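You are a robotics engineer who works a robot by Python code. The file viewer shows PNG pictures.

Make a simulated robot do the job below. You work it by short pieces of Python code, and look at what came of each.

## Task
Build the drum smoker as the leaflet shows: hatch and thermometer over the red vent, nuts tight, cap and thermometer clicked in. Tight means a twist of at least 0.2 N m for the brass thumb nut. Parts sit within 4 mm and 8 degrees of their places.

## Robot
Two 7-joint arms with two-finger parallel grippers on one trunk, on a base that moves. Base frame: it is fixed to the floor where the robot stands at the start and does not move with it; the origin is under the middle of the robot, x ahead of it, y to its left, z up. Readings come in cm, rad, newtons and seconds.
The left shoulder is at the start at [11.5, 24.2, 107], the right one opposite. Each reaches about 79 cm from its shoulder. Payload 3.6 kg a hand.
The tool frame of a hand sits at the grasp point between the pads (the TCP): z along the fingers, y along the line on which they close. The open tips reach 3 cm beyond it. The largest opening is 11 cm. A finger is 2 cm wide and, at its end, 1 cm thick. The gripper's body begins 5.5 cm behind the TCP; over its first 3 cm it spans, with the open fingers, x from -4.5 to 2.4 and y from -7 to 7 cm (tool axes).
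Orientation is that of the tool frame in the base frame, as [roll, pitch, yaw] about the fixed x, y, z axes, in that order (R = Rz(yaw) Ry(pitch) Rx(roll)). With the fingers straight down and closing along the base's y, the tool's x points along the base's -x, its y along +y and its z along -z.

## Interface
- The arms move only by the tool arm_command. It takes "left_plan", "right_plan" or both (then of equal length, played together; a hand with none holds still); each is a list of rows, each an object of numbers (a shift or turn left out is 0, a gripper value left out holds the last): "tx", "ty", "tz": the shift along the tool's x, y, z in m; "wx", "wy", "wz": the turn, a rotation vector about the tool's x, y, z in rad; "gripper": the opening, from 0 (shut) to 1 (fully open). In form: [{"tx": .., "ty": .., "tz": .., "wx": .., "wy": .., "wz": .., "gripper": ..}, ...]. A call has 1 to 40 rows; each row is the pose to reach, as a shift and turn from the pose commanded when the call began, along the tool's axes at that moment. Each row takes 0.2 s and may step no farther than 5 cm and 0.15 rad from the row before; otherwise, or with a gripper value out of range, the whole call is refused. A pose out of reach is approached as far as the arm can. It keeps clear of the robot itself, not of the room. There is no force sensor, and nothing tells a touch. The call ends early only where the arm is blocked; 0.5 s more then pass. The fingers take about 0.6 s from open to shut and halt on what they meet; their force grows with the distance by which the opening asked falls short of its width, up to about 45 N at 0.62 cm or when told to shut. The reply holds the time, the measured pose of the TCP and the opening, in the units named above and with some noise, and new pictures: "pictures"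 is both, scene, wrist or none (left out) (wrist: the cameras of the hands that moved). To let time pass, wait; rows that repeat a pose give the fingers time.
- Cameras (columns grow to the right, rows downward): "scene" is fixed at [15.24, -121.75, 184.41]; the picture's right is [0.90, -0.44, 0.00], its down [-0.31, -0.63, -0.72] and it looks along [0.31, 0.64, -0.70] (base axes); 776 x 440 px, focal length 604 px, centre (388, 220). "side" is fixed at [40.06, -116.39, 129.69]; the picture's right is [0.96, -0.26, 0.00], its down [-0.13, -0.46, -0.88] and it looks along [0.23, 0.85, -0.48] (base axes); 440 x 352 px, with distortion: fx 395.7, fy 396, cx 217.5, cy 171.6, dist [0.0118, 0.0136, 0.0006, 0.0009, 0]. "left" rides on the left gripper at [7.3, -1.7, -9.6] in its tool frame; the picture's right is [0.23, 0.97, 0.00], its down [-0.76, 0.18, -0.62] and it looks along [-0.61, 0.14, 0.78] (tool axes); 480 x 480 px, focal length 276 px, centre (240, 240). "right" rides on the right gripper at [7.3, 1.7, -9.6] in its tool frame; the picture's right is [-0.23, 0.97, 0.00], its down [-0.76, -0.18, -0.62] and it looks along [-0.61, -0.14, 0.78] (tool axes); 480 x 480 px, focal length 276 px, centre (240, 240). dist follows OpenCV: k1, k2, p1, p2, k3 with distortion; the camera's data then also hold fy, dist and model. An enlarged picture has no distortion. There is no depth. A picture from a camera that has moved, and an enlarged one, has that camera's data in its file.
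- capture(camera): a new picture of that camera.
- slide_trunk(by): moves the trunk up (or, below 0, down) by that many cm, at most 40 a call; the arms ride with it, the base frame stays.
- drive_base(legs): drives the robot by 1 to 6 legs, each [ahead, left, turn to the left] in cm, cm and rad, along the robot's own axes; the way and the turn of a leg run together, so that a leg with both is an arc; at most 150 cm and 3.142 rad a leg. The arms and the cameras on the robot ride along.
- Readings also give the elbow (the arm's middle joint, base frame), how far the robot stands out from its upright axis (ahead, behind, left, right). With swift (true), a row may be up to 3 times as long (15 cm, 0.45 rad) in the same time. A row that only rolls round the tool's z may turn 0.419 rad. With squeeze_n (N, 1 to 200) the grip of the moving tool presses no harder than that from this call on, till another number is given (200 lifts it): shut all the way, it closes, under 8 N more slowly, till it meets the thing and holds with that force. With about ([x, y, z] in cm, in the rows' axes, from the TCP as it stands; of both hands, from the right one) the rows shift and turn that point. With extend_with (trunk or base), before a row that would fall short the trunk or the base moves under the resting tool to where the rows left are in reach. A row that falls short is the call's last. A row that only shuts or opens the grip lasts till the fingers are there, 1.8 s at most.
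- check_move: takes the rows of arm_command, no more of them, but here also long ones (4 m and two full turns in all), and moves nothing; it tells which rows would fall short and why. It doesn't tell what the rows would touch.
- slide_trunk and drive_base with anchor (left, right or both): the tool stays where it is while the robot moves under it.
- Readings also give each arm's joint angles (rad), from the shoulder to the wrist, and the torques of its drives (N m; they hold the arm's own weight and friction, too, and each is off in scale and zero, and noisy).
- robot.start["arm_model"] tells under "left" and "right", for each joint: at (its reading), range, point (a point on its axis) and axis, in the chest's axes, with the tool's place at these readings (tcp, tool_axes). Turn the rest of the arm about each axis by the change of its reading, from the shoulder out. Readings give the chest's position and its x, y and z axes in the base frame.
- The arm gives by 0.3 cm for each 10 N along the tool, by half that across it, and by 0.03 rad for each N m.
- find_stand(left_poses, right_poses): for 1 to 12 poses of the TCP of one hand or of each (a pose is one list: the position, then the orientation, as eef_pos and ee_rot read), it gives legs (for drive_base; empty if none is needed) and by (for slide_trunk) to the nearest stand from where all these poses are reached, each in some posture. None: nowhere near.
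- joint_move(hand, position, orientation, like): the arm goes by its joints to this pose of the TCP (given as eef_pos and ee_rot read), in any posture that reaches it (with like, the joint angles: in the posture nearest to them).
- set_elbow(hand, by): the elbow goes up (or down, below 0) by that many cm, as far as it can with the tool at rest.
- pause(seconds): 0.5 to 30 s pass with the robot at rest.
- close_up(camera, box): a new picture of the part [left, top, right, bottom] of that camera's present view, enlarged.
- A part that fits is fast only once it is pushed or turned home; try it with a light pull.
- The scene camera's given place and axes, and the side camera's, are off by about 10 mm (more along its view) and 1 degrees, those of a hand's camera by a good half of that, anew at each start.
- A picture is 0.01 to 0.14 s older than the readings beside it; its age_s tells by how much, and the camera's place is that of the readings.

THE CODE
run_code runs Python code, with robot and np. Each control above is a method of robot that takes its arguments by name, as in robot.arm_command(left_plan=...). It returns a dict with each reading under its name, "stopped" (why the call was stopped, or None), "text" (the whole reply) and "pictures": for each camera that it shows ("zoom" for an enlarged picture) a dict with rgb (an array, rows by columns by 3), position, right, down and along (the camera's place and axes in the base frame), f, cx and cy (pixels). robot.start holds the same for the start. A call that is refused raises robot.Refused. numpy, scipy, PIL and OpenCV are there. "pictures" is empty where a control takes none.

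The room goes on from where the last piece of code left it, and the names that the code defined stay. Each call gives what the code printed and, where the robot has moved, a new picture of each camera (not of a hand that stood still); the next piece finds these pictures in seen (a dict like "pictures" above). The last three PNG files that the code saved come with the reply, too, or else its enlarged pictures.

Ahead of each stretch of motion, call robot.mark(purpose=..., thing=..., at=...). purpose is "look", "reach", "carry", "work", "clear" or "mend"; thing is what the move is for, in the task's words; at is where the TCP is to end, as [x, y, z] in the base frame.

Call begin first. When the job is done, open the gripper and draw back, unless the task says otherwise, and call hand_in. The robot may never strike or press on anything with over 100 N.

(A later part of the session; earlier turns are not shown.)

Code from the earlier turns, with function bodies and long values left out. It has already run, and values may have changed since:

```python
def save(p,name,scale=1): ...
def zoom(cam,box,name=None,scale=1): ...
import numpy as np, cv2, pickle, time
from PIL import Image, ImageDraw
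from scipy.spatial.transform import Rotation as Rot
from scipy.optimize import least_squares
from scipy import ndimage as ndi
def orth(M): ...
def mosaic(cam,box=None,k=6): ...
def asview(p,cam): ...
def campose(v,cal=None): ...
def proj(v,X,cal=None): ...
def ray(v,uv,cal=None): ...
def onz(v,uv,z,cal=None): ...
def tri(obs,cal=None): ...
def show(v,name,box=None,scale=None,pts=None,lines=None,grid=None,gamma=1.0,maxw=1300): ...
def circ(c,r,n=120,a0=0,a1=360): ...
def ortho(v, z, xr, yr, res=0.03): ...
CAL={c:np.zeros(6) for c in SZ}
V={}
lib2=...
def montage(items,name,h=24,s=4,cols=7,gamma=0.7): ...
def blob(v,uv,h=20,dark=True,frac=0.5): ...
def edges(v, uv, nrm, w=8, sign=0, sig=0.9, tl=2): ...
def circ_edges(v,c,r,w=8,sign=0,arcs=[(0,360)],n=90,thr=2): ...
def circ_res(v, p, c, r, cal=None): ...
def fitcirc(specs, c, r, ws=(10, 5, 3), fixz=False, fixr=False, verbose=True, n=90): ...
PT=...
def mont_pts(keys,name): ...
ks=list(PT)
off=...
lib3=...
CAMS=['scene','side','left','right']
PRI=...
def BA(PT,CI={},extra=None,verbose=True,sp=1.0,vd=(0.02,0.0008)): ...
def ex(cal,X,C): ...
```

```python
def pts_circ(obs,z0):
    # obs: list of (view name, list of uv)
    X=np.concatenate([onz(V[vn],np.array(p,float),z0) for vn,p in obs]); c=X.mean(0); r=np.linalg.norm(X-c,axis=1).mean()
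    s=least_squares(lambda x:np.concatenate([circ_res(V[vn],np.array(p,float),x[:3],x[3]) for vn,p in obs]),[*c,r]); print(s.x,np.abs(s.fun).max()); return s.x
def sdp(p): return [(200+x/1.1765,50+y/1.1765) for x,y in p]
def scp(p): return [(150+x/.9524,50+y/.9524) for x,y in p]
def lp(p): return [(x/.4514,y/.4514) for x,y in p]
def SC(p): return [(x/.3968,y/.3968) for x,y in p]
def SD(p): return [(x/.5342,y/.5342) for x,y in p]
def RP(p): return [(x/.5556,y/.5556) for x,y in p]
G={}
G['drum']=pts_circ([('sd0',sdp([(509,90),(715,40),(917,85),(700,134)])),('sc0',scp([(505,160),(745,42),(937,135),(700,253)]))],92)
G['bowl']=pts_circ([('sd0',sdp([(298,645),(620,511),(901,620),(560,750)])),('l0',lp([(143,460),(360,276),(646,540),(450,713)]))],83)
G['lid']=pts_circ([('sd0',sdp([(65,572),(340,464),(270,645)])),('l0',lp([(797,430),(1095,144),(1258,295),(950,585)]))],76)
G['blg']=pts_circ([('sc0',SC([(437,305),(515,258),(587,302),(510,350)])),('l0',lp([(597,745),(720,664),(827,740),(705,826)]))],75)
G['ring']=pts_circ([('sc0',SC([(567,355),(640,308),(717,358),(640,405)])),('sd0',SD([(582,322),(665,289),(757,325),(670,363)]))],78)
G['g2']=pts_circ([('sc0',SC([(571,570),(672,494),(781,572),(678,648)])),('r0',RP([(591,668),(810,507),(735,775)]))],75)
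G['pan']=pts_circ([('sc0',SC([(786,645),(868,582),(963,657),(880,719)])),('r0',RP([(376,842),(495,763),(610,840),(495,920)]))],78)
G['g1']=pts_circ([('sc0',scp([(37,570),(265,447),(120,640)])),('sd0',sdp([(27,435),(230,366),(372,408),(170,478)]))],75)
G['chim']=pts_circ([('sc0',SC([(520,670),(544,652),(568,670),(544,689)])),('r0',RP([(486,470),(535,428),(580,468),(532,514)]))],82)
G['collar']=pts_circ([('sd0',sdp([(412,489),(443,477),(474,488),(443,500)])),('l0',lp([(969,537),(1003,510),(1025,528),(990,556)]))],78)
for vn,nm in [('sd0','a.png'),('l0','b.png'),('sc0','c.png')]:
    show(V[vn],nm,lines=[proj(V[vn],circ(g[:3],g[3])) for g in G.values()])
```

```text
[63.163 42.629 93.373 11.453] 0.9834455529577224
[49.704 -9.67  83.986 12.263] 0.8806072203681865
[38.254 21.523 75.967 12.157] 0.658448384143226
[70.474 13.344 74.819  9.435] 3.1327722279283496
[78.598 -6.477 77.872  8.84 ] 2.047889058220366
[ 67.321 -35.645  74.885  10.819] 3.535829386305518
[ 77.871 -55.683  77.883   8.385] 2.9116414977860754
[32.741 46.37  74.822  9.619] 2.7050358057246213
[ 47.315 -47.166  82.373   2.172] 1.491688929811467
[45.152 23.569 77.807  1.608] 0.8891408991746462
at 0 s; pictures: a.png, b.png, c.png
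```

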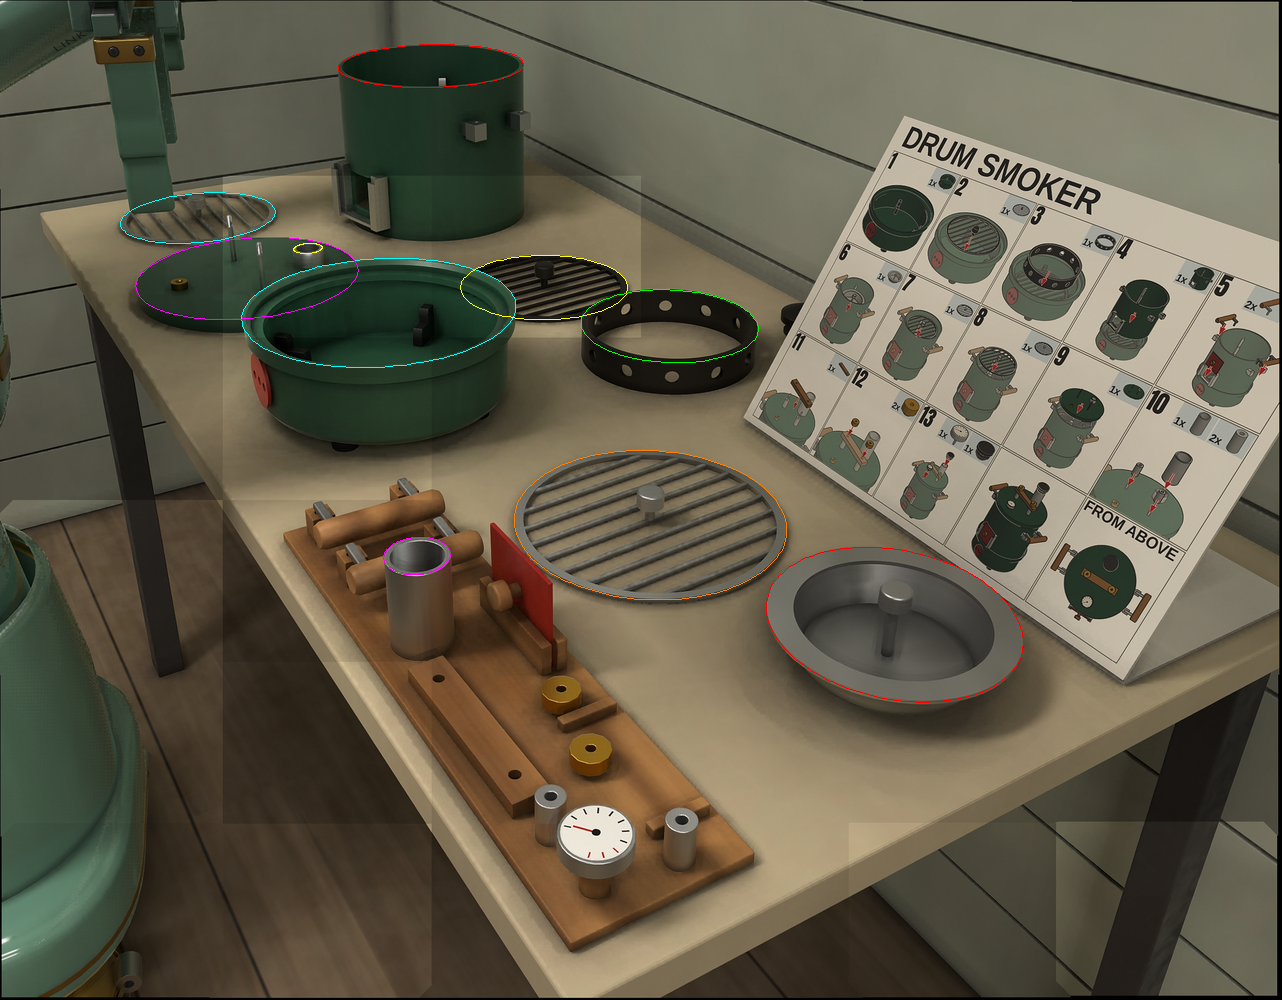

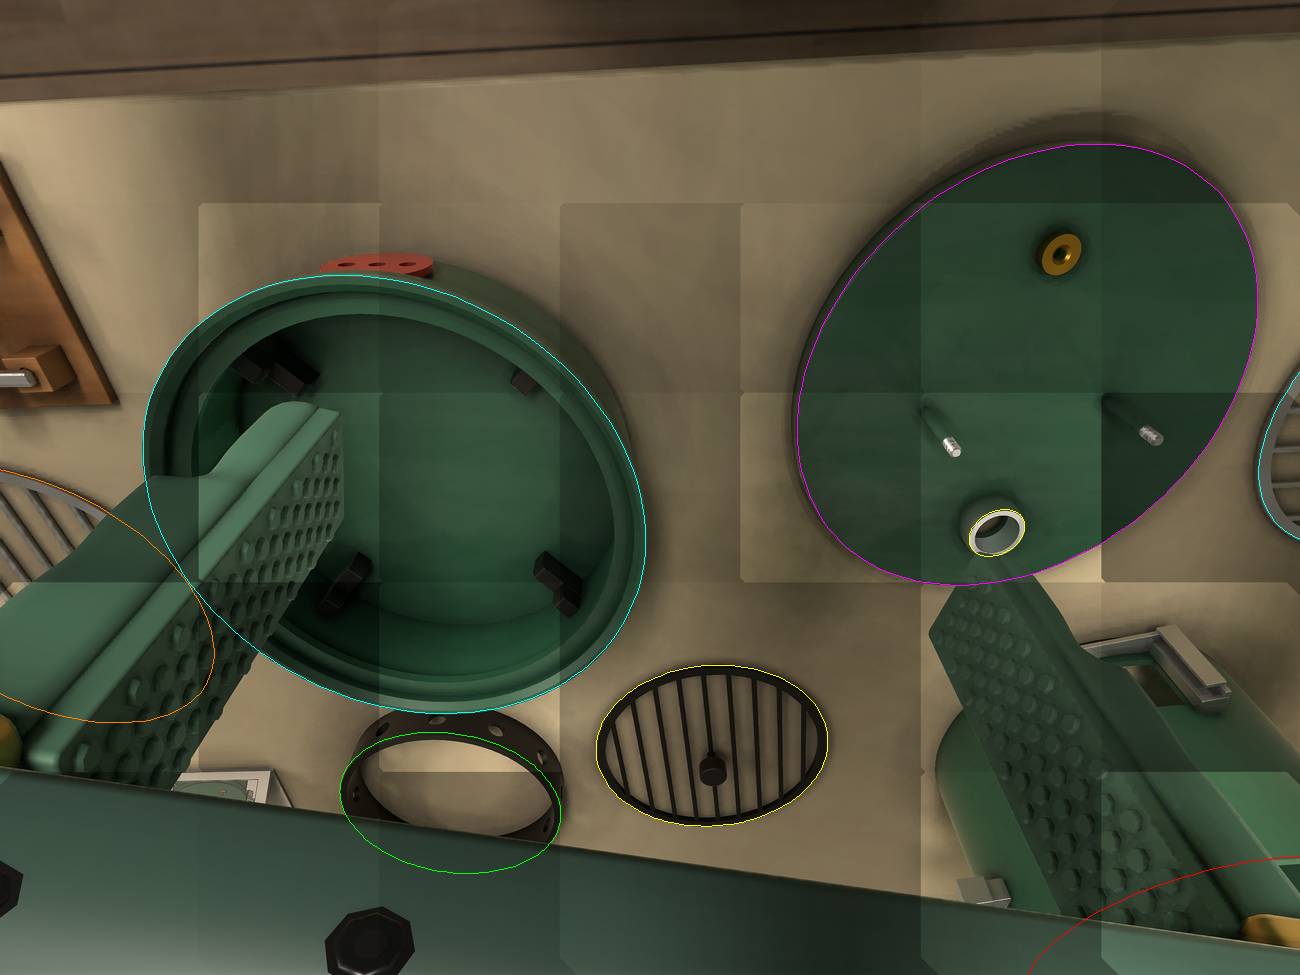

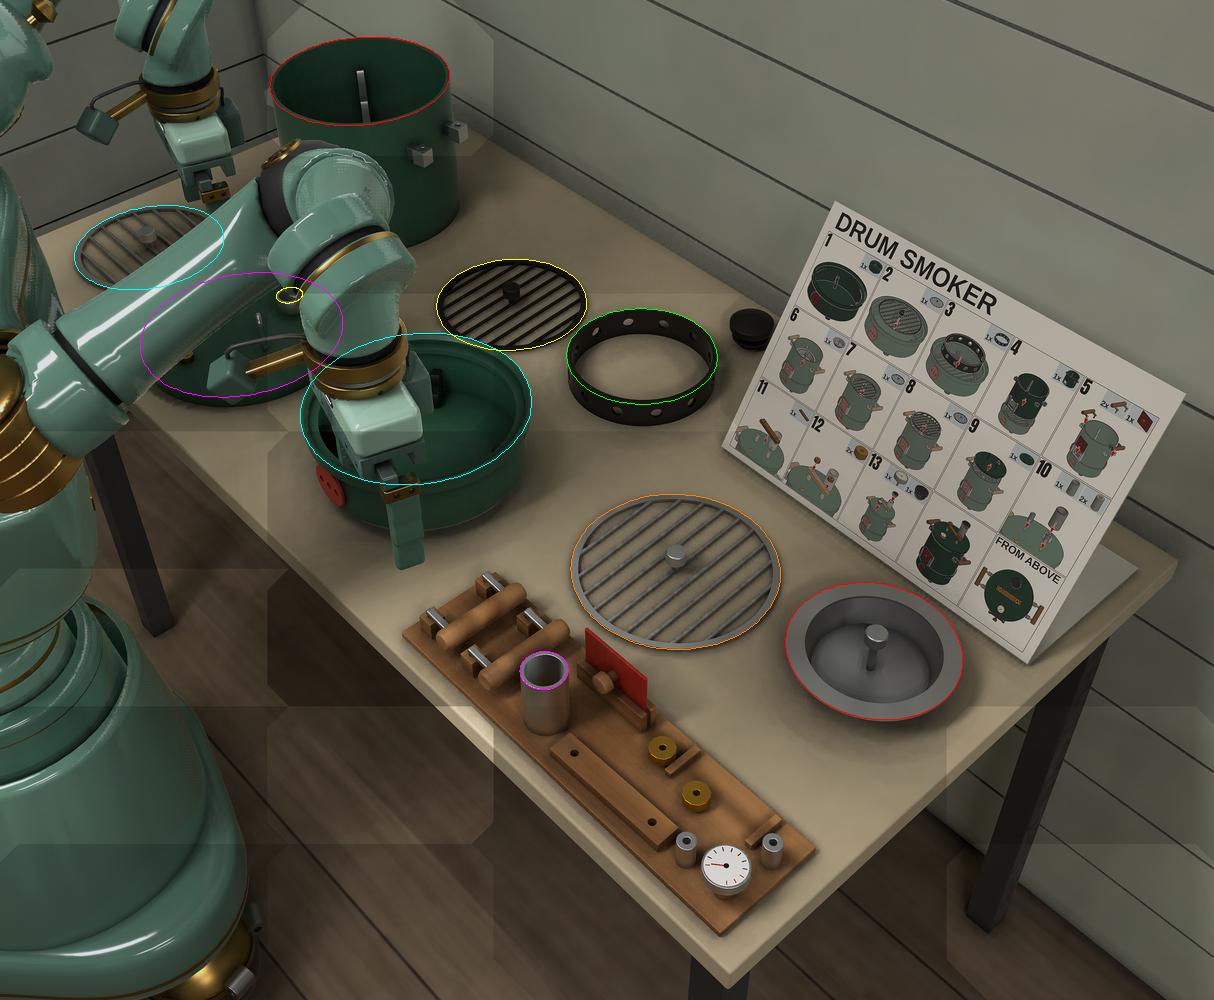

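```python
def TR(rpy): return Rot.from_euler('xyz',rpy).as_matrix()
S0=robot.start
print([ (k,S0[k]) for k in S0 if 'eef' in k or 'rot' in k])
# nominal camera in tool frame
HC={}
for h,vn in (('left','l0'),('right','r0')):
    p=np.array(S0[h+'_eef_pos']);R=TR(S0[h+'_ee_rot']); q=S0['pictures'][h]
    print(h,R.T@(q['position']-p), np.array([q['right'],q['down'],q['along']])@R, V[vn]['P'],V[vn]['R'])
    HC[h]=(R.T@(q['position']-p),orth(np.array([q['right'],q['down'],q['along']])@R))
def toolpose(v):
    c,Rc=HC[v['cam']]; R=v['R'].T@Rc; p=v['P']-R@c
    return p,R
def fing_lines(p,R,gap=11.0):
    L=[]
    for s in (-1,1):
        for y in (gap/2,gap/2+1):
            L.append(p+np.array([[-1,s*y,-5],[-1,s*y,3],[1,s*y,3],[1,s*y,-5]])@R.T)
    return L
pl,Rl=toolpose(V['l0']); pr,Rr=toolpose(V['r0'])
show(V['l0'],'a.png',box=[0,800,1000,1800],lines=[proj(V['l0'],l) for l in fing_lines(pl,Rl)],grid=100,gamma=.7)
show(V['l0'],'b.png',box=[1950,1150,2880,2100],lines=[proj(V['l0'],l) for l in fing_lines(pl,Rl)],grid=100,gamma=.7)
I1=show(V['sd0'],None,box=[150,0,450,450],scale=2,lines=[proj(V['sd0'],l) for l in fing_lines(pr,Rr)+fing_lines(pl,Rl)],grid=50,gamma=.7)
I2=show(V['sc0'],None,box=[830,1050,1130,1500],scale=2,lines=[proj(V['sc0'],l) for l in fing_lines(pr,Rr)],grid=50,gamma=.7)
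def hcat(Is,name):
    I=Image.new('RGB',(sum(i.width for i in Is),max(i.height for i in Is))); x=0
    for i in Is: I.paste(i,(x,0)); x+=i.width
    I.save(name)
hcat([I1,I2],'c.png')
```

```text
[('left_eef_pos', [34.83, -0.2, 107.9]), ('left_ee_rot', [3.141, 0.0, -3.141]), ('right_eef_pos', [35.12, -47.73, 111.77]), ('right_ee_rot', [-3.14, 0.002, -3.141])]
left [ 7.071 -1.76  -9.621] [[ 0.227  0.974  0.001]
 [-0.762  0.179 -0.622]
 [-0.606  0.14   0.783]] [ 27.76  -1.97 117.52] [[-0.228  0.974 -0.001]
 [ 0.762  0.179  0.622]
 [ 0.606  0.141 -0.783]]
right [ 7.25   1.649 -9.627] [[-0.227  0.974 -0.002]
 [-0.763 -0.179 -0.621]
 [-0.605 -0.14   0.784]] [ 27.85 -46.07 121.38] [[ 0.227  0.974  0.   ]
 [ 0.762 -0.177  0.623]
 [ 0.607 -0.141 -0.782]]
at 0 s; pictures: a.png, b.png, c.png
```

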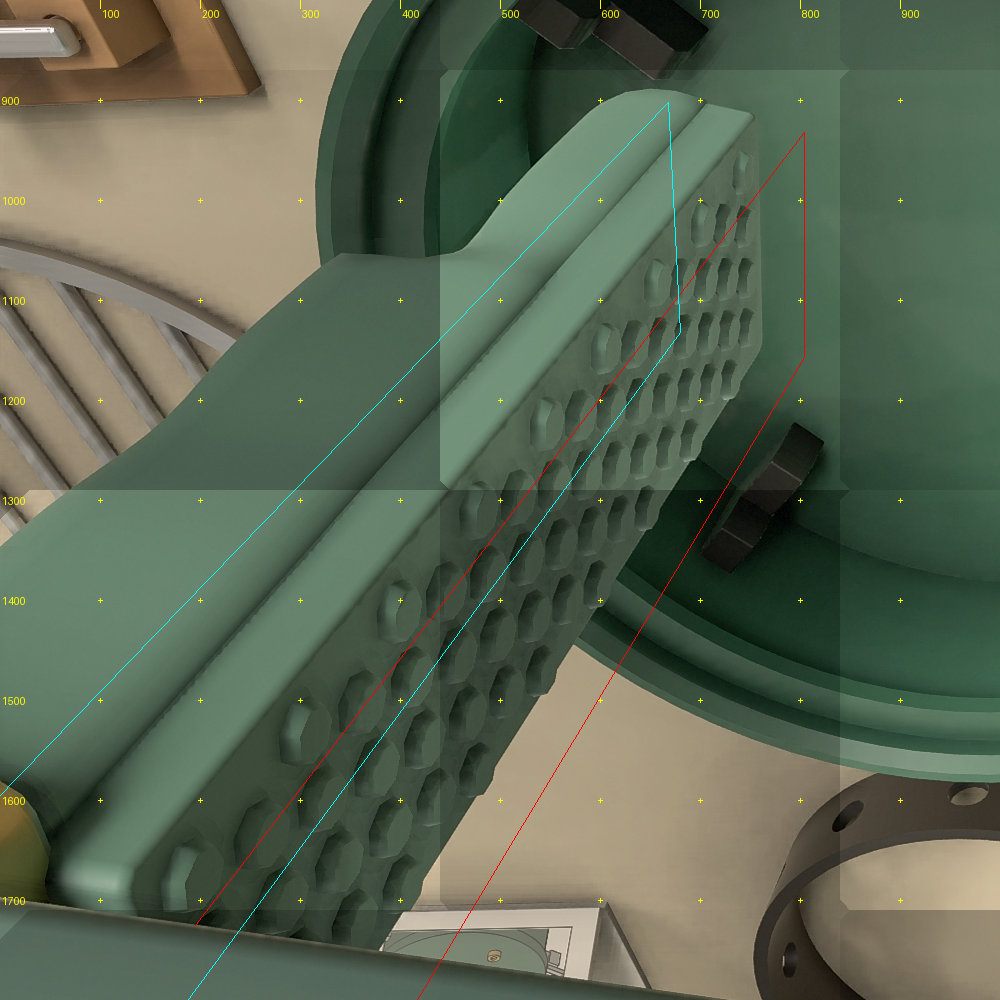

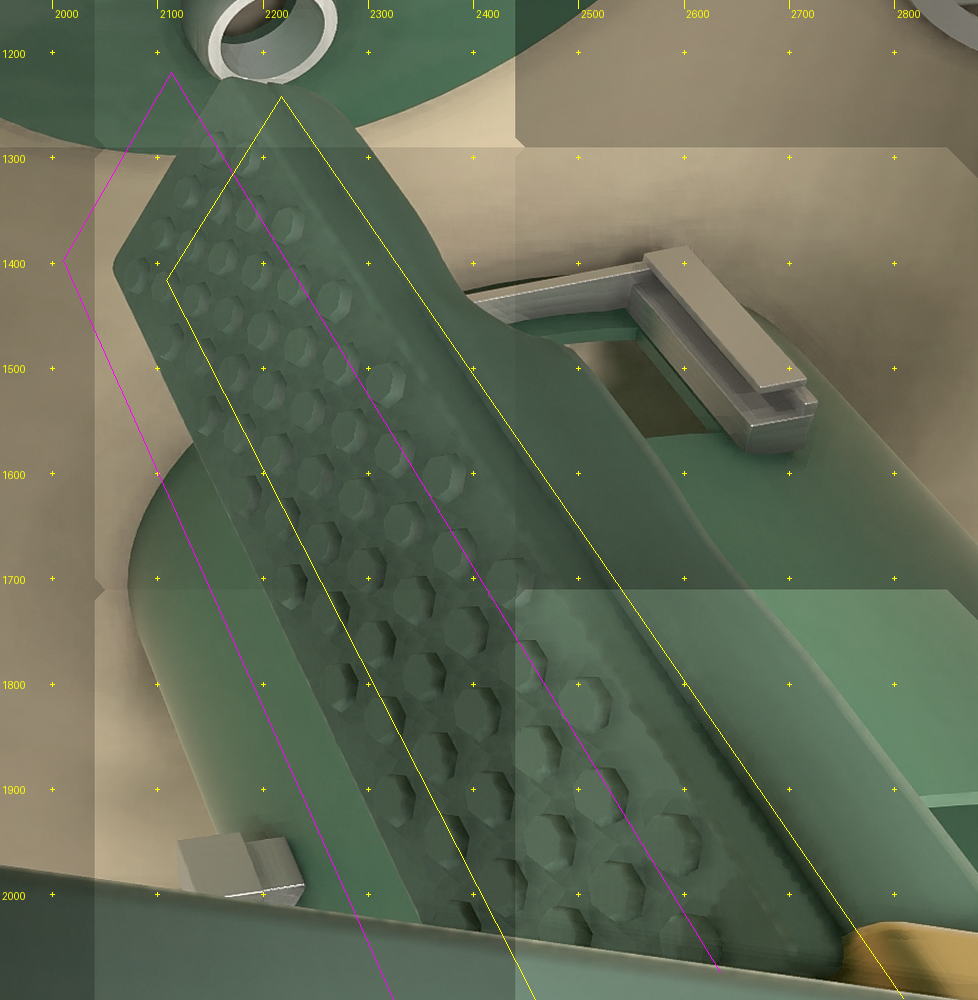

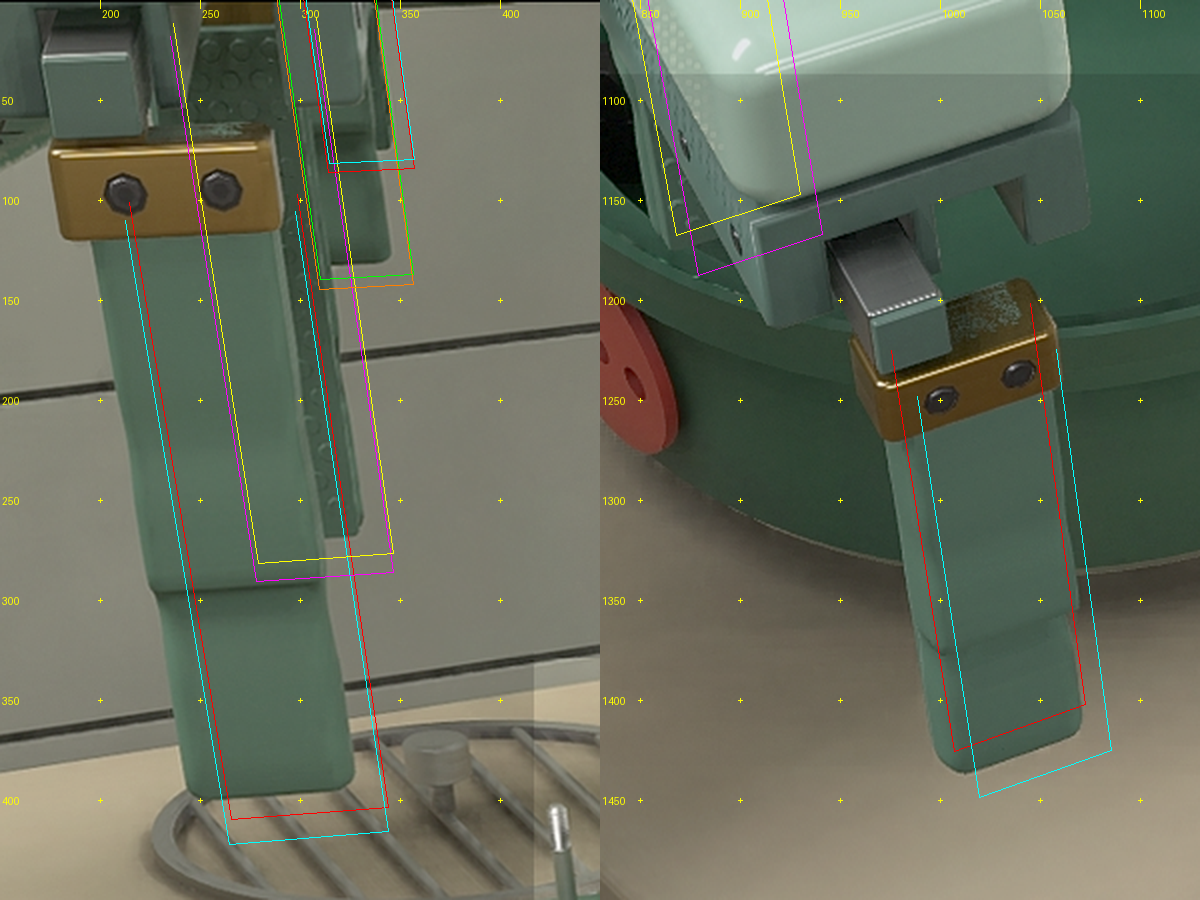

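```python
V['r0f']=mosaic('right',[0,120,480,370])
show(V['r0f'],'a.png',box=[0,450,1000,1450],lines=[proj(V['r0f'],l) for l in fing_lines(pr,Rr)],grid=100,gamma=.7)
show(V['r0f'],'b.png',box=[1880,150,2880,1150],lines=[proj(V['r0f'],l) for l in fing_lines(pr,Rr)],grid=100,gamma=.7)
r=robot.check_move(left_plan=[{'tx':-0.35,'ty':0.13,'tz':0.30}]); print(r)
r=robot.check_move(right_plan=[{'tx':-0.43,'ty':0.41,'tz':0.30}]); print(r)
print(open('now.json').read()[:3000])
```

```text
{'stopped': None, 'text': 'every row is in reach', 'every row is in reach': '', 'pictures': {}}
{'stopped': None, 'text': 'right hand would fall short: row 1 (row 1: joint 2, 3 at its end (1 is at the shoulder); short by 30.8 cm and 0.0 rad; no clear posture reaches the last pose from here; it does with the base 10.0 cm ahead and 0.0 to the left and the trunk moved by -15.0; with extend_with the robot looks for a place from which the rows are in reach)', 'right hand would fall short': 'row 1 (row 1: joint 2, 3 at its end (1 is at the shoulder); short by 30.8 cm and 0.0 rad; no clear posture reaches the last pose from here; it does with the base 10.0 cm ahead and 0.0 to the left and the trunk moved by -15.0; with extend_with the robot looks for a place from which the rows are in reach)', 'pictures': {}}
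{"scene": "pics/001_scene", "right": "pics/001_right", "left": "pics/001_left", "side": "pics/001_side"}
at 0 s; pictures: scene, side, a.png, b.png
```

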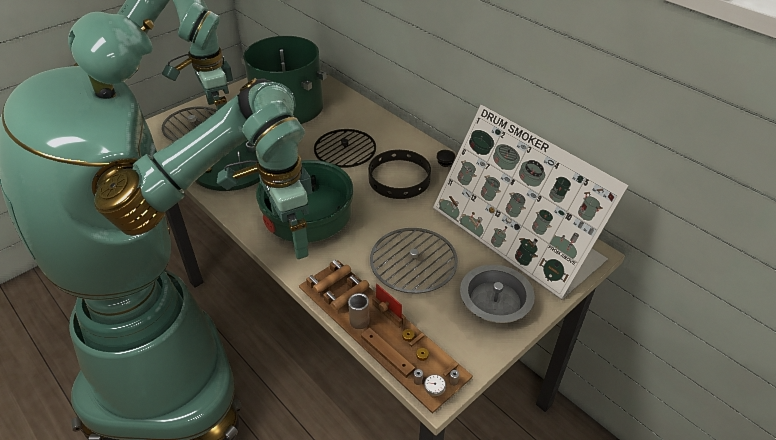

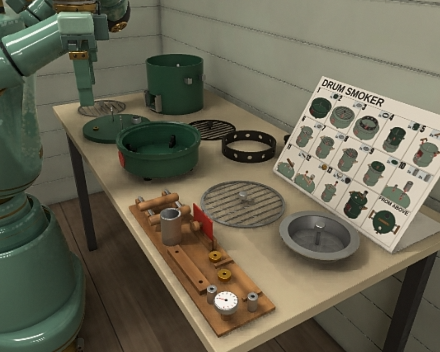

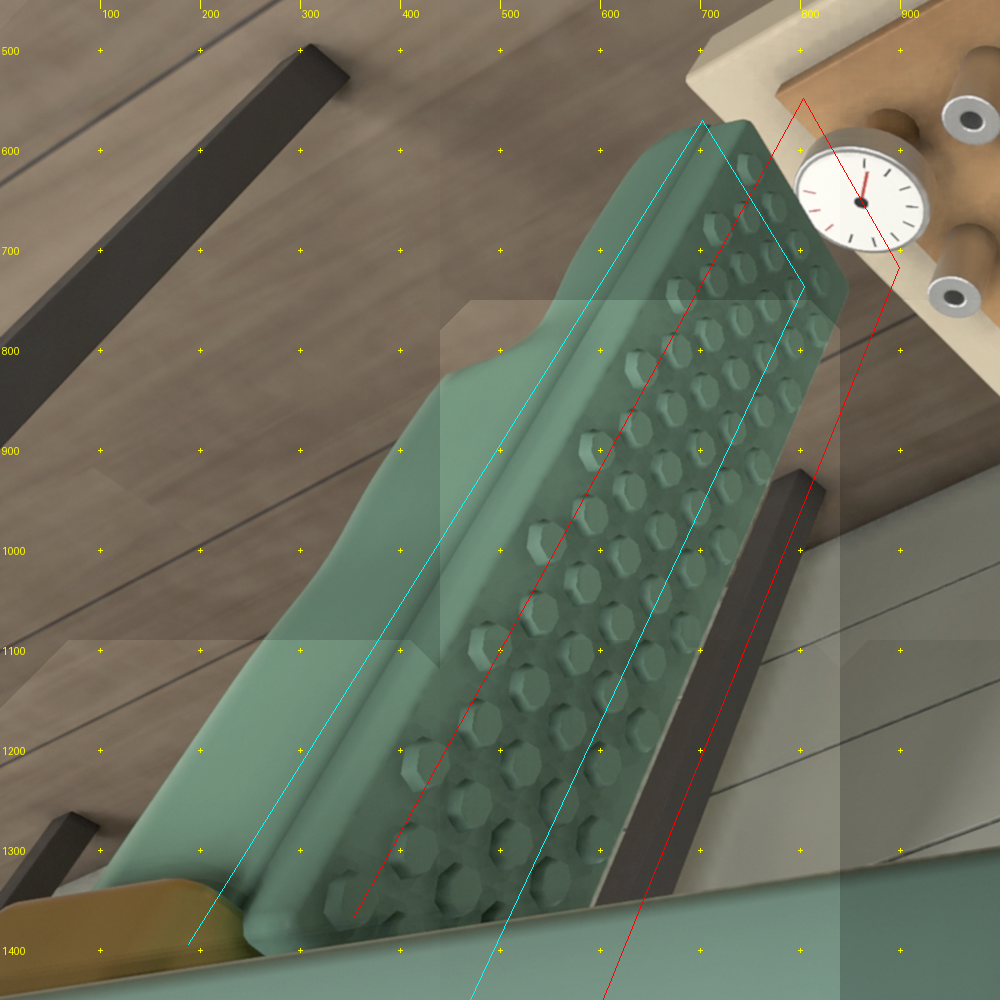

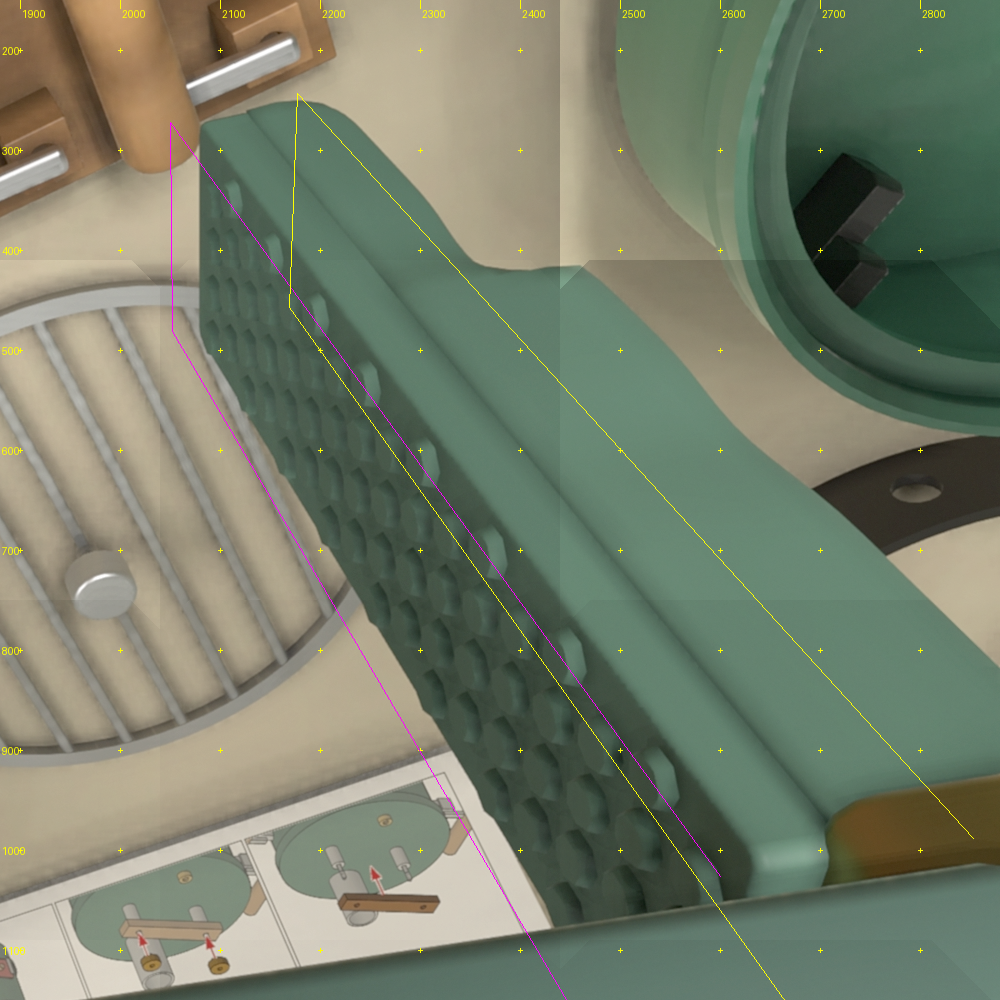

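```python
HC['left']=(np.array([7.27,-1.7,-9.61]),orth(np.array([[.227,.974,0],[-.762,.178,-.622],[-.606,.141,.783]])))
HC['right']=(np.array([7.27,1.7,-9.61]),orth(np.array([[-.227,.974,0],[-.762,-.178,-.622],[-.606,-.141,.783]])))
FB={('l0',-1):[(742,970),(702,1022),(657,1082),(607,1148),(547,1225),(480,1312),(402,1410),(308,1534),(198,1678)],
('r0f',-1):[(750,616),(716,675),(680,743),(640,818),(597,900),(548,993),(492,1098),(428,1215),(352,1352)],
('r0f',1):[(2112,348),(2153,404),(2197,465),(2248,535),(2307,614),(2372,704),(2450,808),(2540,930)],
('l0',1):[(2185,1300),(2225,1364),(2268,1436),(2318,1515),(2372,1602),(2435,1702),(2510,1820),(2590,1950)]}
FC={('l0',-1):[(754,913),(763,1152)],('l0',1):[(2163,1222),(2054,1404)],('r0f',-1):[(751,567),(850,738)],('r0f',1):[(2079,273),(2079,484)]}
def tproj(v,Xt,cal=None):
    # project tool-frame points in a hand camera
    c,Rc=HC[v['cam']]; w=dict(cam=v['cam'],P=c,R=Rc,f=v['f'],cx=v['cx'],cy=v['cy']); return proj(w,Xt,cal)
def tview(v):
    c,Rc=HC[v['cam']]; w={k:v[k] for k in v if k!='d'}; w['P']=c; w['R']=Rc; return w
def fing_res(cal,g):
    w,yc,zt,yb,xb1,xb2,z1,z2,pit=g
    r=[(w-1)/.03,(yc-5.55)/.05,(zt-3)/.05,(yb-5.5)/.03]
    for (vn,s),p in FB.items():
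        X=np.array([[xb1 if s<0 else xb2,s*yb,(z1 if s<0 else z2)-pit*k] for k in range(len(p))]); r+=list(((tproj(V[vn],X,cal)-p)/4).ravel())
    for (vn,s),p in FC.items():
        X=np.array([[w,s*yc,zt],[-w,s*yc,zt]]); r+=list(((tproj(V[vn],X,cal)-p)/2.5).ravel())
    return np.array(r)
def F(x):
    cal={'left':x[:6],'right':x[6:12]}
    return np.r_[x[:6]/PRI['left'],x[6:12]/PRI['right'],fing_res(cal,x[12:])]
s=least_squares(F,np.r_[np.zeros(12),1,5.55,3,5.5,.7,.7,2.6,2.3,.8]); print(s.x[:3],np.degrees(s.x[3:6]),s.x[6:9],np.degrees(s.x[9:12]),s.x[12:]); print(s.fun)
print(np.sqrt(np.diag(np.linalg.inv(s.jac.T@s.jac))))
gF=s.x[12:]
```

```text
[-0.377 -0.093  1.14 ] [-0.646  0.454 -0.011] [ 0.137 -0.414  0.452] [-0.254  0.459  0.779] [0.977 5.57  2.983 5.512 0.773 0.79  2.495 2.061 0.837]
[-0.941 -0.232  2.28  -1.41   0.99  -0.024  0.342 -1.035  0.904 -0.555  1.001  1.7   -0.778  0.402 -0.348  0.386  0.468  0.435  0.395  0.387  0.31  -0.037
 -0.04  -0.015  0.271 -0.376  0.066 -0.324 -0.222  0.621 -0.118 -0.294 -0.71  -0.172 -0.275  0.276  0.124  0.586  0.184  0.202  0.271 -0.119 -0.036 -0.066
 -0.196 -0.248 -0.223 -0.424 -0.205  0.035  0.417 -0.053  0.073  0.366 -0.146  0.016  0.099  0.065  0.04  -0.167 -0.274 -0.274  0.044 -0.232 -0.248 -0.095
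 -0.211  0.068 -0.23   0.193 -0.273  0.094  0.041 -0.238 -0.093 -0.24   0.319  0.227  0.337  0.407 -0.392 -0.315  0.403  0.393  0.977  1.079 -0.569 -0.733
 -0.291 -0.721 -0.398 -0.254 -0.909 -0.112  0.504 -0.112  0.664 -0.471  0.305  1.022]
[0.049 0.048 0.088 0.003 0.003 0.001 0.051 0.052 0.09  0.003 0.003 0.001 0.01  0.032 0.049 0.026 0.04  0.039 0.08  0.078 0.005]
at 0 s; pictures: none, as the robot has not moved
```

```python
Cov=np.linalg.inv(s.jac.T@s.jac)[:12,:12]; HX0=s.x[:12].copy(); HL=np.linalg.cholesky(np.linalg.inv(Cov)).T
PRI['left']=PRI['right']=[50]*6
pl,Rl=toolpose(V['l0']); pr,Rr=toolpose(V['r0']); print(pl,pr)
def ex(cal,X,C):
    r=[(X['nut1'][2]-X['nut2'][2])/.02,(X['sp1'][2]-X['sp2'][2])/.02,(X['bar1'][2]-X['bar2'][2])/.02,(X['studL'][2]-X['studR'][2])/.02,(X['sock1'][2]-X['sock2'][2])/.02,(X['boardA'][2]-X['boardB'][2])/.05,(X['blk'][2]-X['g2k'][2])/.05,(X['g1k'][2]-X['g2k'][2])/.05]
    r+=list(HL@(np.r_[cal['left'],cal['right']]-HX0))
    r+=list((proj(V['sd0'],pr+Rr@[0,-6.2,3],cal)-[286,397])/4)+list((proj(V['sc0'],pr+Rr@[0,-6.3,3],cal)-[1038,1428])/4)
    r+=list((proj(V['sd0'],pr+Rr@[-1,5.57,3],cal)-[332,266])/4)+list((proj(V['sd0'],pl+Rl@[-1,-6.2,3],cal)-[346,130])/3)
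    ex.last=np.array(r)
    return np.array(r)
XP=BA(PT,extra=ex,sp=0.7,vd=(0.07,0.001)); print(ex.last)
```

```text
[ 35.033  -0.268 107.913] [ 35.132 -47.766 111.778]
scene [ 1.205 -0.045 -0.189] [0.358 0.785 0.483] sd [0.225 0.234 0.412] [0.11  0.102 0.096]
side [-0.496  0.138  0.053] [ 0.081 -0.291 -0.78 ] sd [0.152 0.111 0.302] [0.083 0.079 0.105]
left [-0.358 -0.099  1.152] [-0.664  0.379  0.006] sd [0.033 0.043 0.065] [0.125 0.121 0.066]
right [ 0.202 -0.408  0.478] [-0.192  0.213  0.8  ] sd [0.037 0.045 0.066] [0.132 0.133 0.066]
l0 [-0.045 -0.002  0.   ] [ 0.037 -0.    -0.202]
r0 [ 0.02   0.    -0.009] [-0.155  0.183 -0.29 ]
thermo [ 53.637 -70.19   78.829] {'sc0': 0.2, 'sd0': 0.1, 'r0': 0.0}
nut1 [ 55.426 -55.896  76.3  ] {'sc0': 0.1, 'sd0': 0.2, 'r0': 0.1}
nut2 [ 55.808 -61.504  76.299] {'sc0': 0.2, 'sd0': 0.0, 'r0': 0.1}
sp1 [ 52.193 -66.114  77.783] {'sc0': 0.1, 'sd0': 0.1, 'r0': 0.0}
sp2 [ 58.656 -69.554  77.785] {'sc0': 0.2, 'sd0': 0.2, 'r0': 0.1}
bar1 [ 48.13  -52.637  75.983] {'sc0': 0.2, 'sd0': 0.1, 'r0': 0.1}
bar2 [ 51.02  -62.178  75.982] {'sc0': 0.1, 'sd0': 0.1, 'r0': 0.1}
pank [ 78.444 -55.617  79.754] {'sc0': 0.5, 'sd0': 0.3, 'r0': 0.3}
g2k [ 67.948 -35.549  76.889] {'sc0': 0.5, 'sd0': 1.1, 'r0': 1.0}
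blk [71.288 13.375 76.909] {'sc0': 0.5, 'sd0': 0.7, 'l0': 0.2}
sock1 [66.966 29.686 88.93 ] {'sc0': 0.4, 'sd0': 0.6}
sock2 [73.097 32.986 88.934] {'sc0': 0.4, 'sd0': 0.8}
studR [40.506 16.81  81.023] {'sc0': 0.2, 'sd0': 0.4, 'l0': 0.1}
studL [37.625 26.378 81.02 ] {'sd0': 0.3, 'l0': 0.1}
brass [31.58  19.329 76.351] {'sd0': 0.2, 'l0': 0.1}
g1k [33.621 46.147 76.883] {'sc0': 0.2, 'sd0': 0.3}
vent [ 38.994 -12.332  78.781] {'sc0': 0.2, 'sd0': 0.4, 'l0': 0.1}
leafBL [ 81.401 -21.757  74.613] {'sc0': 0.2, 'sd0': 0.2, 'l0': 0.1}
boardA [ 50.962 -27.989  74.738] {'sc0': 0.5, 'r0': 0.5, 'l0': 0.1}
boardB [ 39.541 -31.247  74.744] {'sc0': 0.3, 'sd0': 0.3, 'r0': 0.1}
[ 0.045 -0.068  0.025 -0.128 -0.176 -0.129  0.394 -0.122  0.013 -0.047 -0.071 -0.188 -0.472  0.101  0.012 -0.176 -0.081  0.414 -1.305  0.262 -0.183  0.087
  0.125 -0.15  -0.719  0.738  0.264 -0.388]
at 0 s; pictures: none, as the robot has not moved
```

```python
sh=np.array([.68,.08,-.48,0])
G={k:g+sh for k,g in G.items()}
CI={}
def addc(name,specs,x,ws=(8,4,3),**kw):
    print(name,end=' ')
    x,O=fitcirc([(V[vn],a,sg) for vn,a,sg in specs],x[:3],x[3],ws=ws,**kw)
    ob={}
    for (vn,a,sg),(v,p) in zip(specs,O):
        if len(p):
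            p=p[np.abs(circ_res(v,p,x[:3],x[3]))<2]
            if len(p)>3: ob[vn]=p
    CI[name]={'x':x,'obs':ob}; G[name]=x; return x
addc('drum',[('sd0',[(-10,160)],1),('sc0',[(-10,150)],1),('l0',[(185,200)],0)],G['drum'],ws=(5,3))
addc('bowl',[('sd0',[(-10,110)],0),('l0',[(-30,150),(215,280)],1),('sc0',[(-20,60)],0)],G['bowl'])
addc('lid',[('sd0',[(20,170)],1),('l0',[(30,150),(-70,0)],1)],G['lid'])
addc('blg',[('sd0',[(0,100)],1),('l0',[(-80,80)],1),('sc0',[(-20,150)],1)],G['blg'])
addc('ring',[('sd0',[(0,150)],1),('sc0',[(-20,150)],1)],G['ring'],ws=(5,3))
addc('g2',[('sd0',[(0,160)],1),('sc0',[(-20,140)],1),('r0',[(-50,20)],1)],G['g2'])
addc('pan',[('sd0',[(0,160)],0),('sc0',[(-20,140)],0),('r0',[(-100,50)],0)],G['pan'])
addc('g1',[('sd0',[(0,70)],1),('sc0',[(30,160)],1)],G['g1'],ws=(5,3))
def allp(vn): return np.concatenate([c['obs'][vn] for c in CI.values() if vn in c['obs']])
show(V['sd0'],'a.png',box=[200,50,1250,900],lines=[proj(V['sd0'],circ(g[:3],g[3])) for g in G.values()],pts=allp('sd0'))
show(V['l0'],'b.png',box=[280,500,1900,1900],lines=[proj(V['l0'],circ(g[:3],g[3])) for g in G.values()],pts=allp('l0'),gamma=.6,grid=100)
```

```text
drum circle [63.933 42.632 92.905 11.46 ] [(42, 0.29), (40, 0.07)]
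bowl circle [50.41  -9.569 83.464 12.283] [(30, 0.39), (40, 0.27), (20, 0.68)]
lid circle [39.068 21.608 75.461 12.166] [(37, 0.15), (46, 0.18)]
blg circle [71.293 13.354 74.513  9.348] [(25, 0.18), (40, 1.0), (43, 0.3)]
ring circle [79.322 -6.449 77.602  8.774] [(31, 0.08), (43, 0.06)]
g2 circle [ 67.936 -35.63   74.495  10.799] [(38, 0.09), (29, 0.16), (17, 0.13)]
pan circle [ 78.492 -55.623  77.514   8.386] [(40, 0.2), (40, 0.23), (37, 0.1)]
g1 circle [33.735 46.918 73.844  9.714] [(11, 0.54), (32, 0.13)]
at 0 s; pictures: a.png, b.png
```

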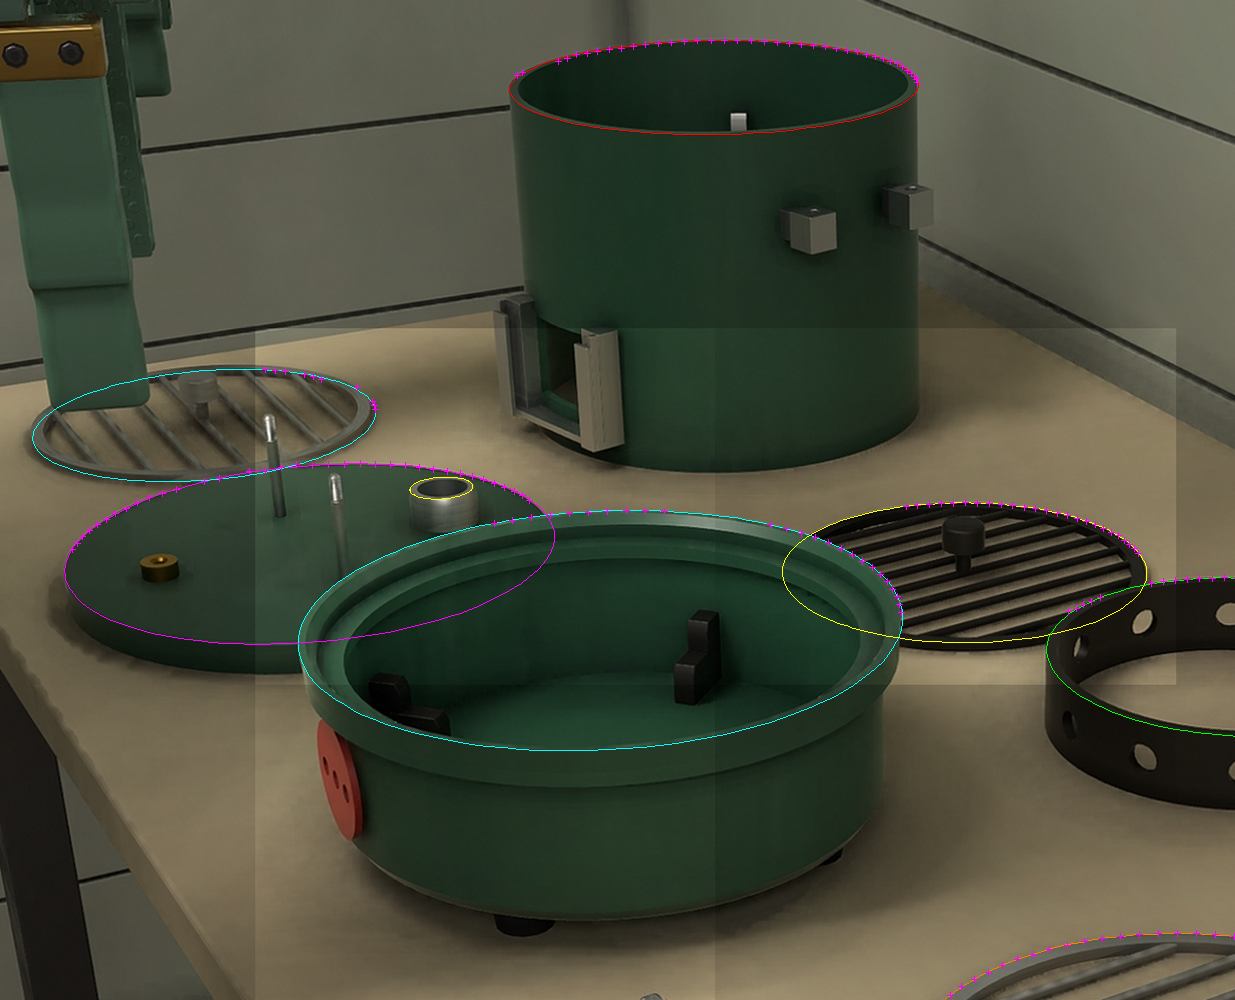

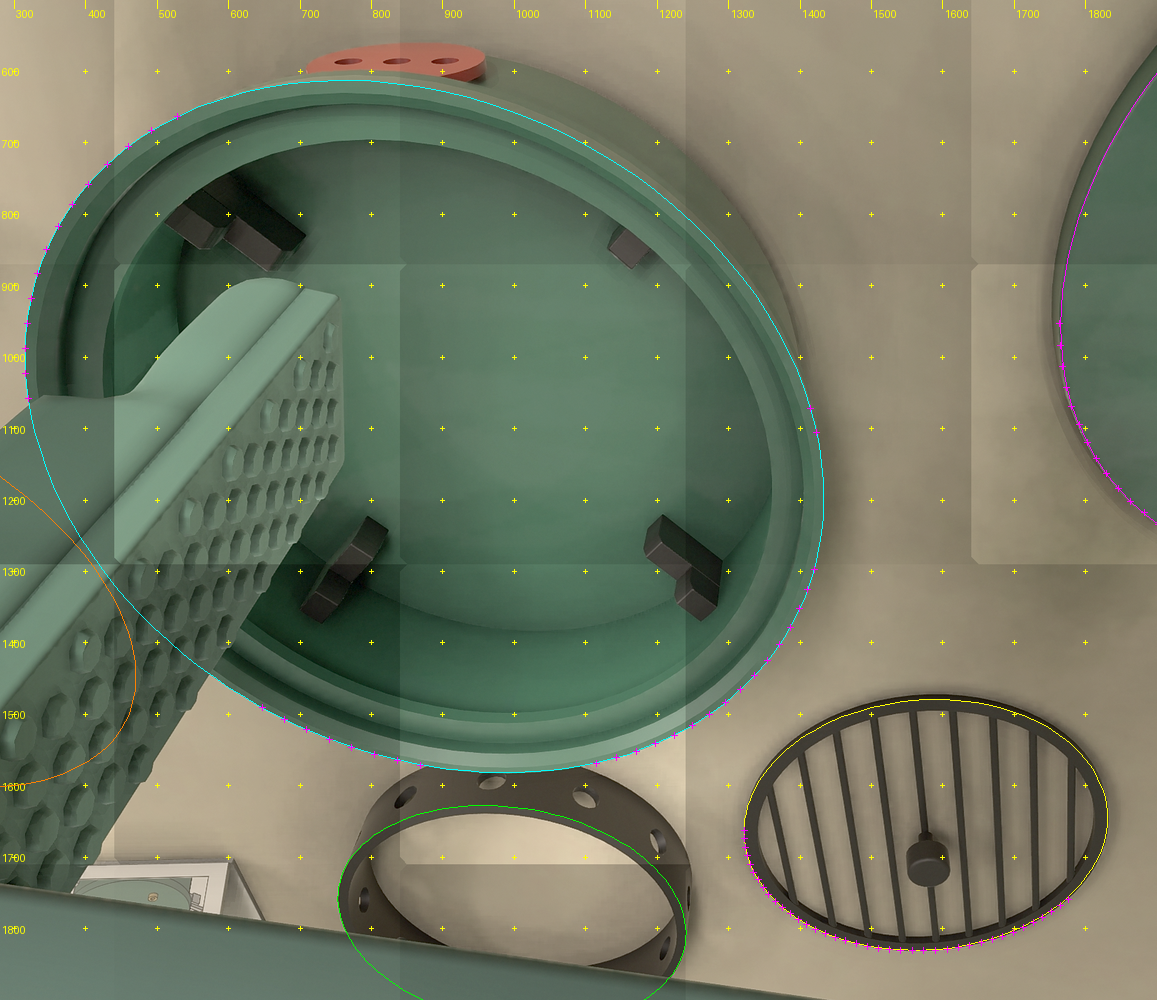

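```python
I1=show(V['l0'],None,box=[1150,1200,1320,1390],scale=4,grid=20,gamma=.45)
I2=show(V['sd0'],None,box=[740,470,880,660],scale=4,grid=20,gamma=.45)
hcat([I1,I2],'a.png')
I1=show(V['sc0'],None,box=[820,80,1000,340],scale=3.5,grid=20,gamma=.6)
I2=show(V['sd0'],None,box=[740,60,900,200],scale=3.5,grid=20,gamma=.6)
hcat([I1,I2],'b.png')
I1=show(V['l0'],None,box=[2540,1360,2760,1600],scale=3,grid=20,gamma=.6)
I2=show(V['sd0'],None,box=[600,280,750,450],scale=4.2,grid=20,gamma=.6)
hcat([I1,I2],'c.png')
```

```text
at 0 s; pictures: a.png, b.png, c.png
```

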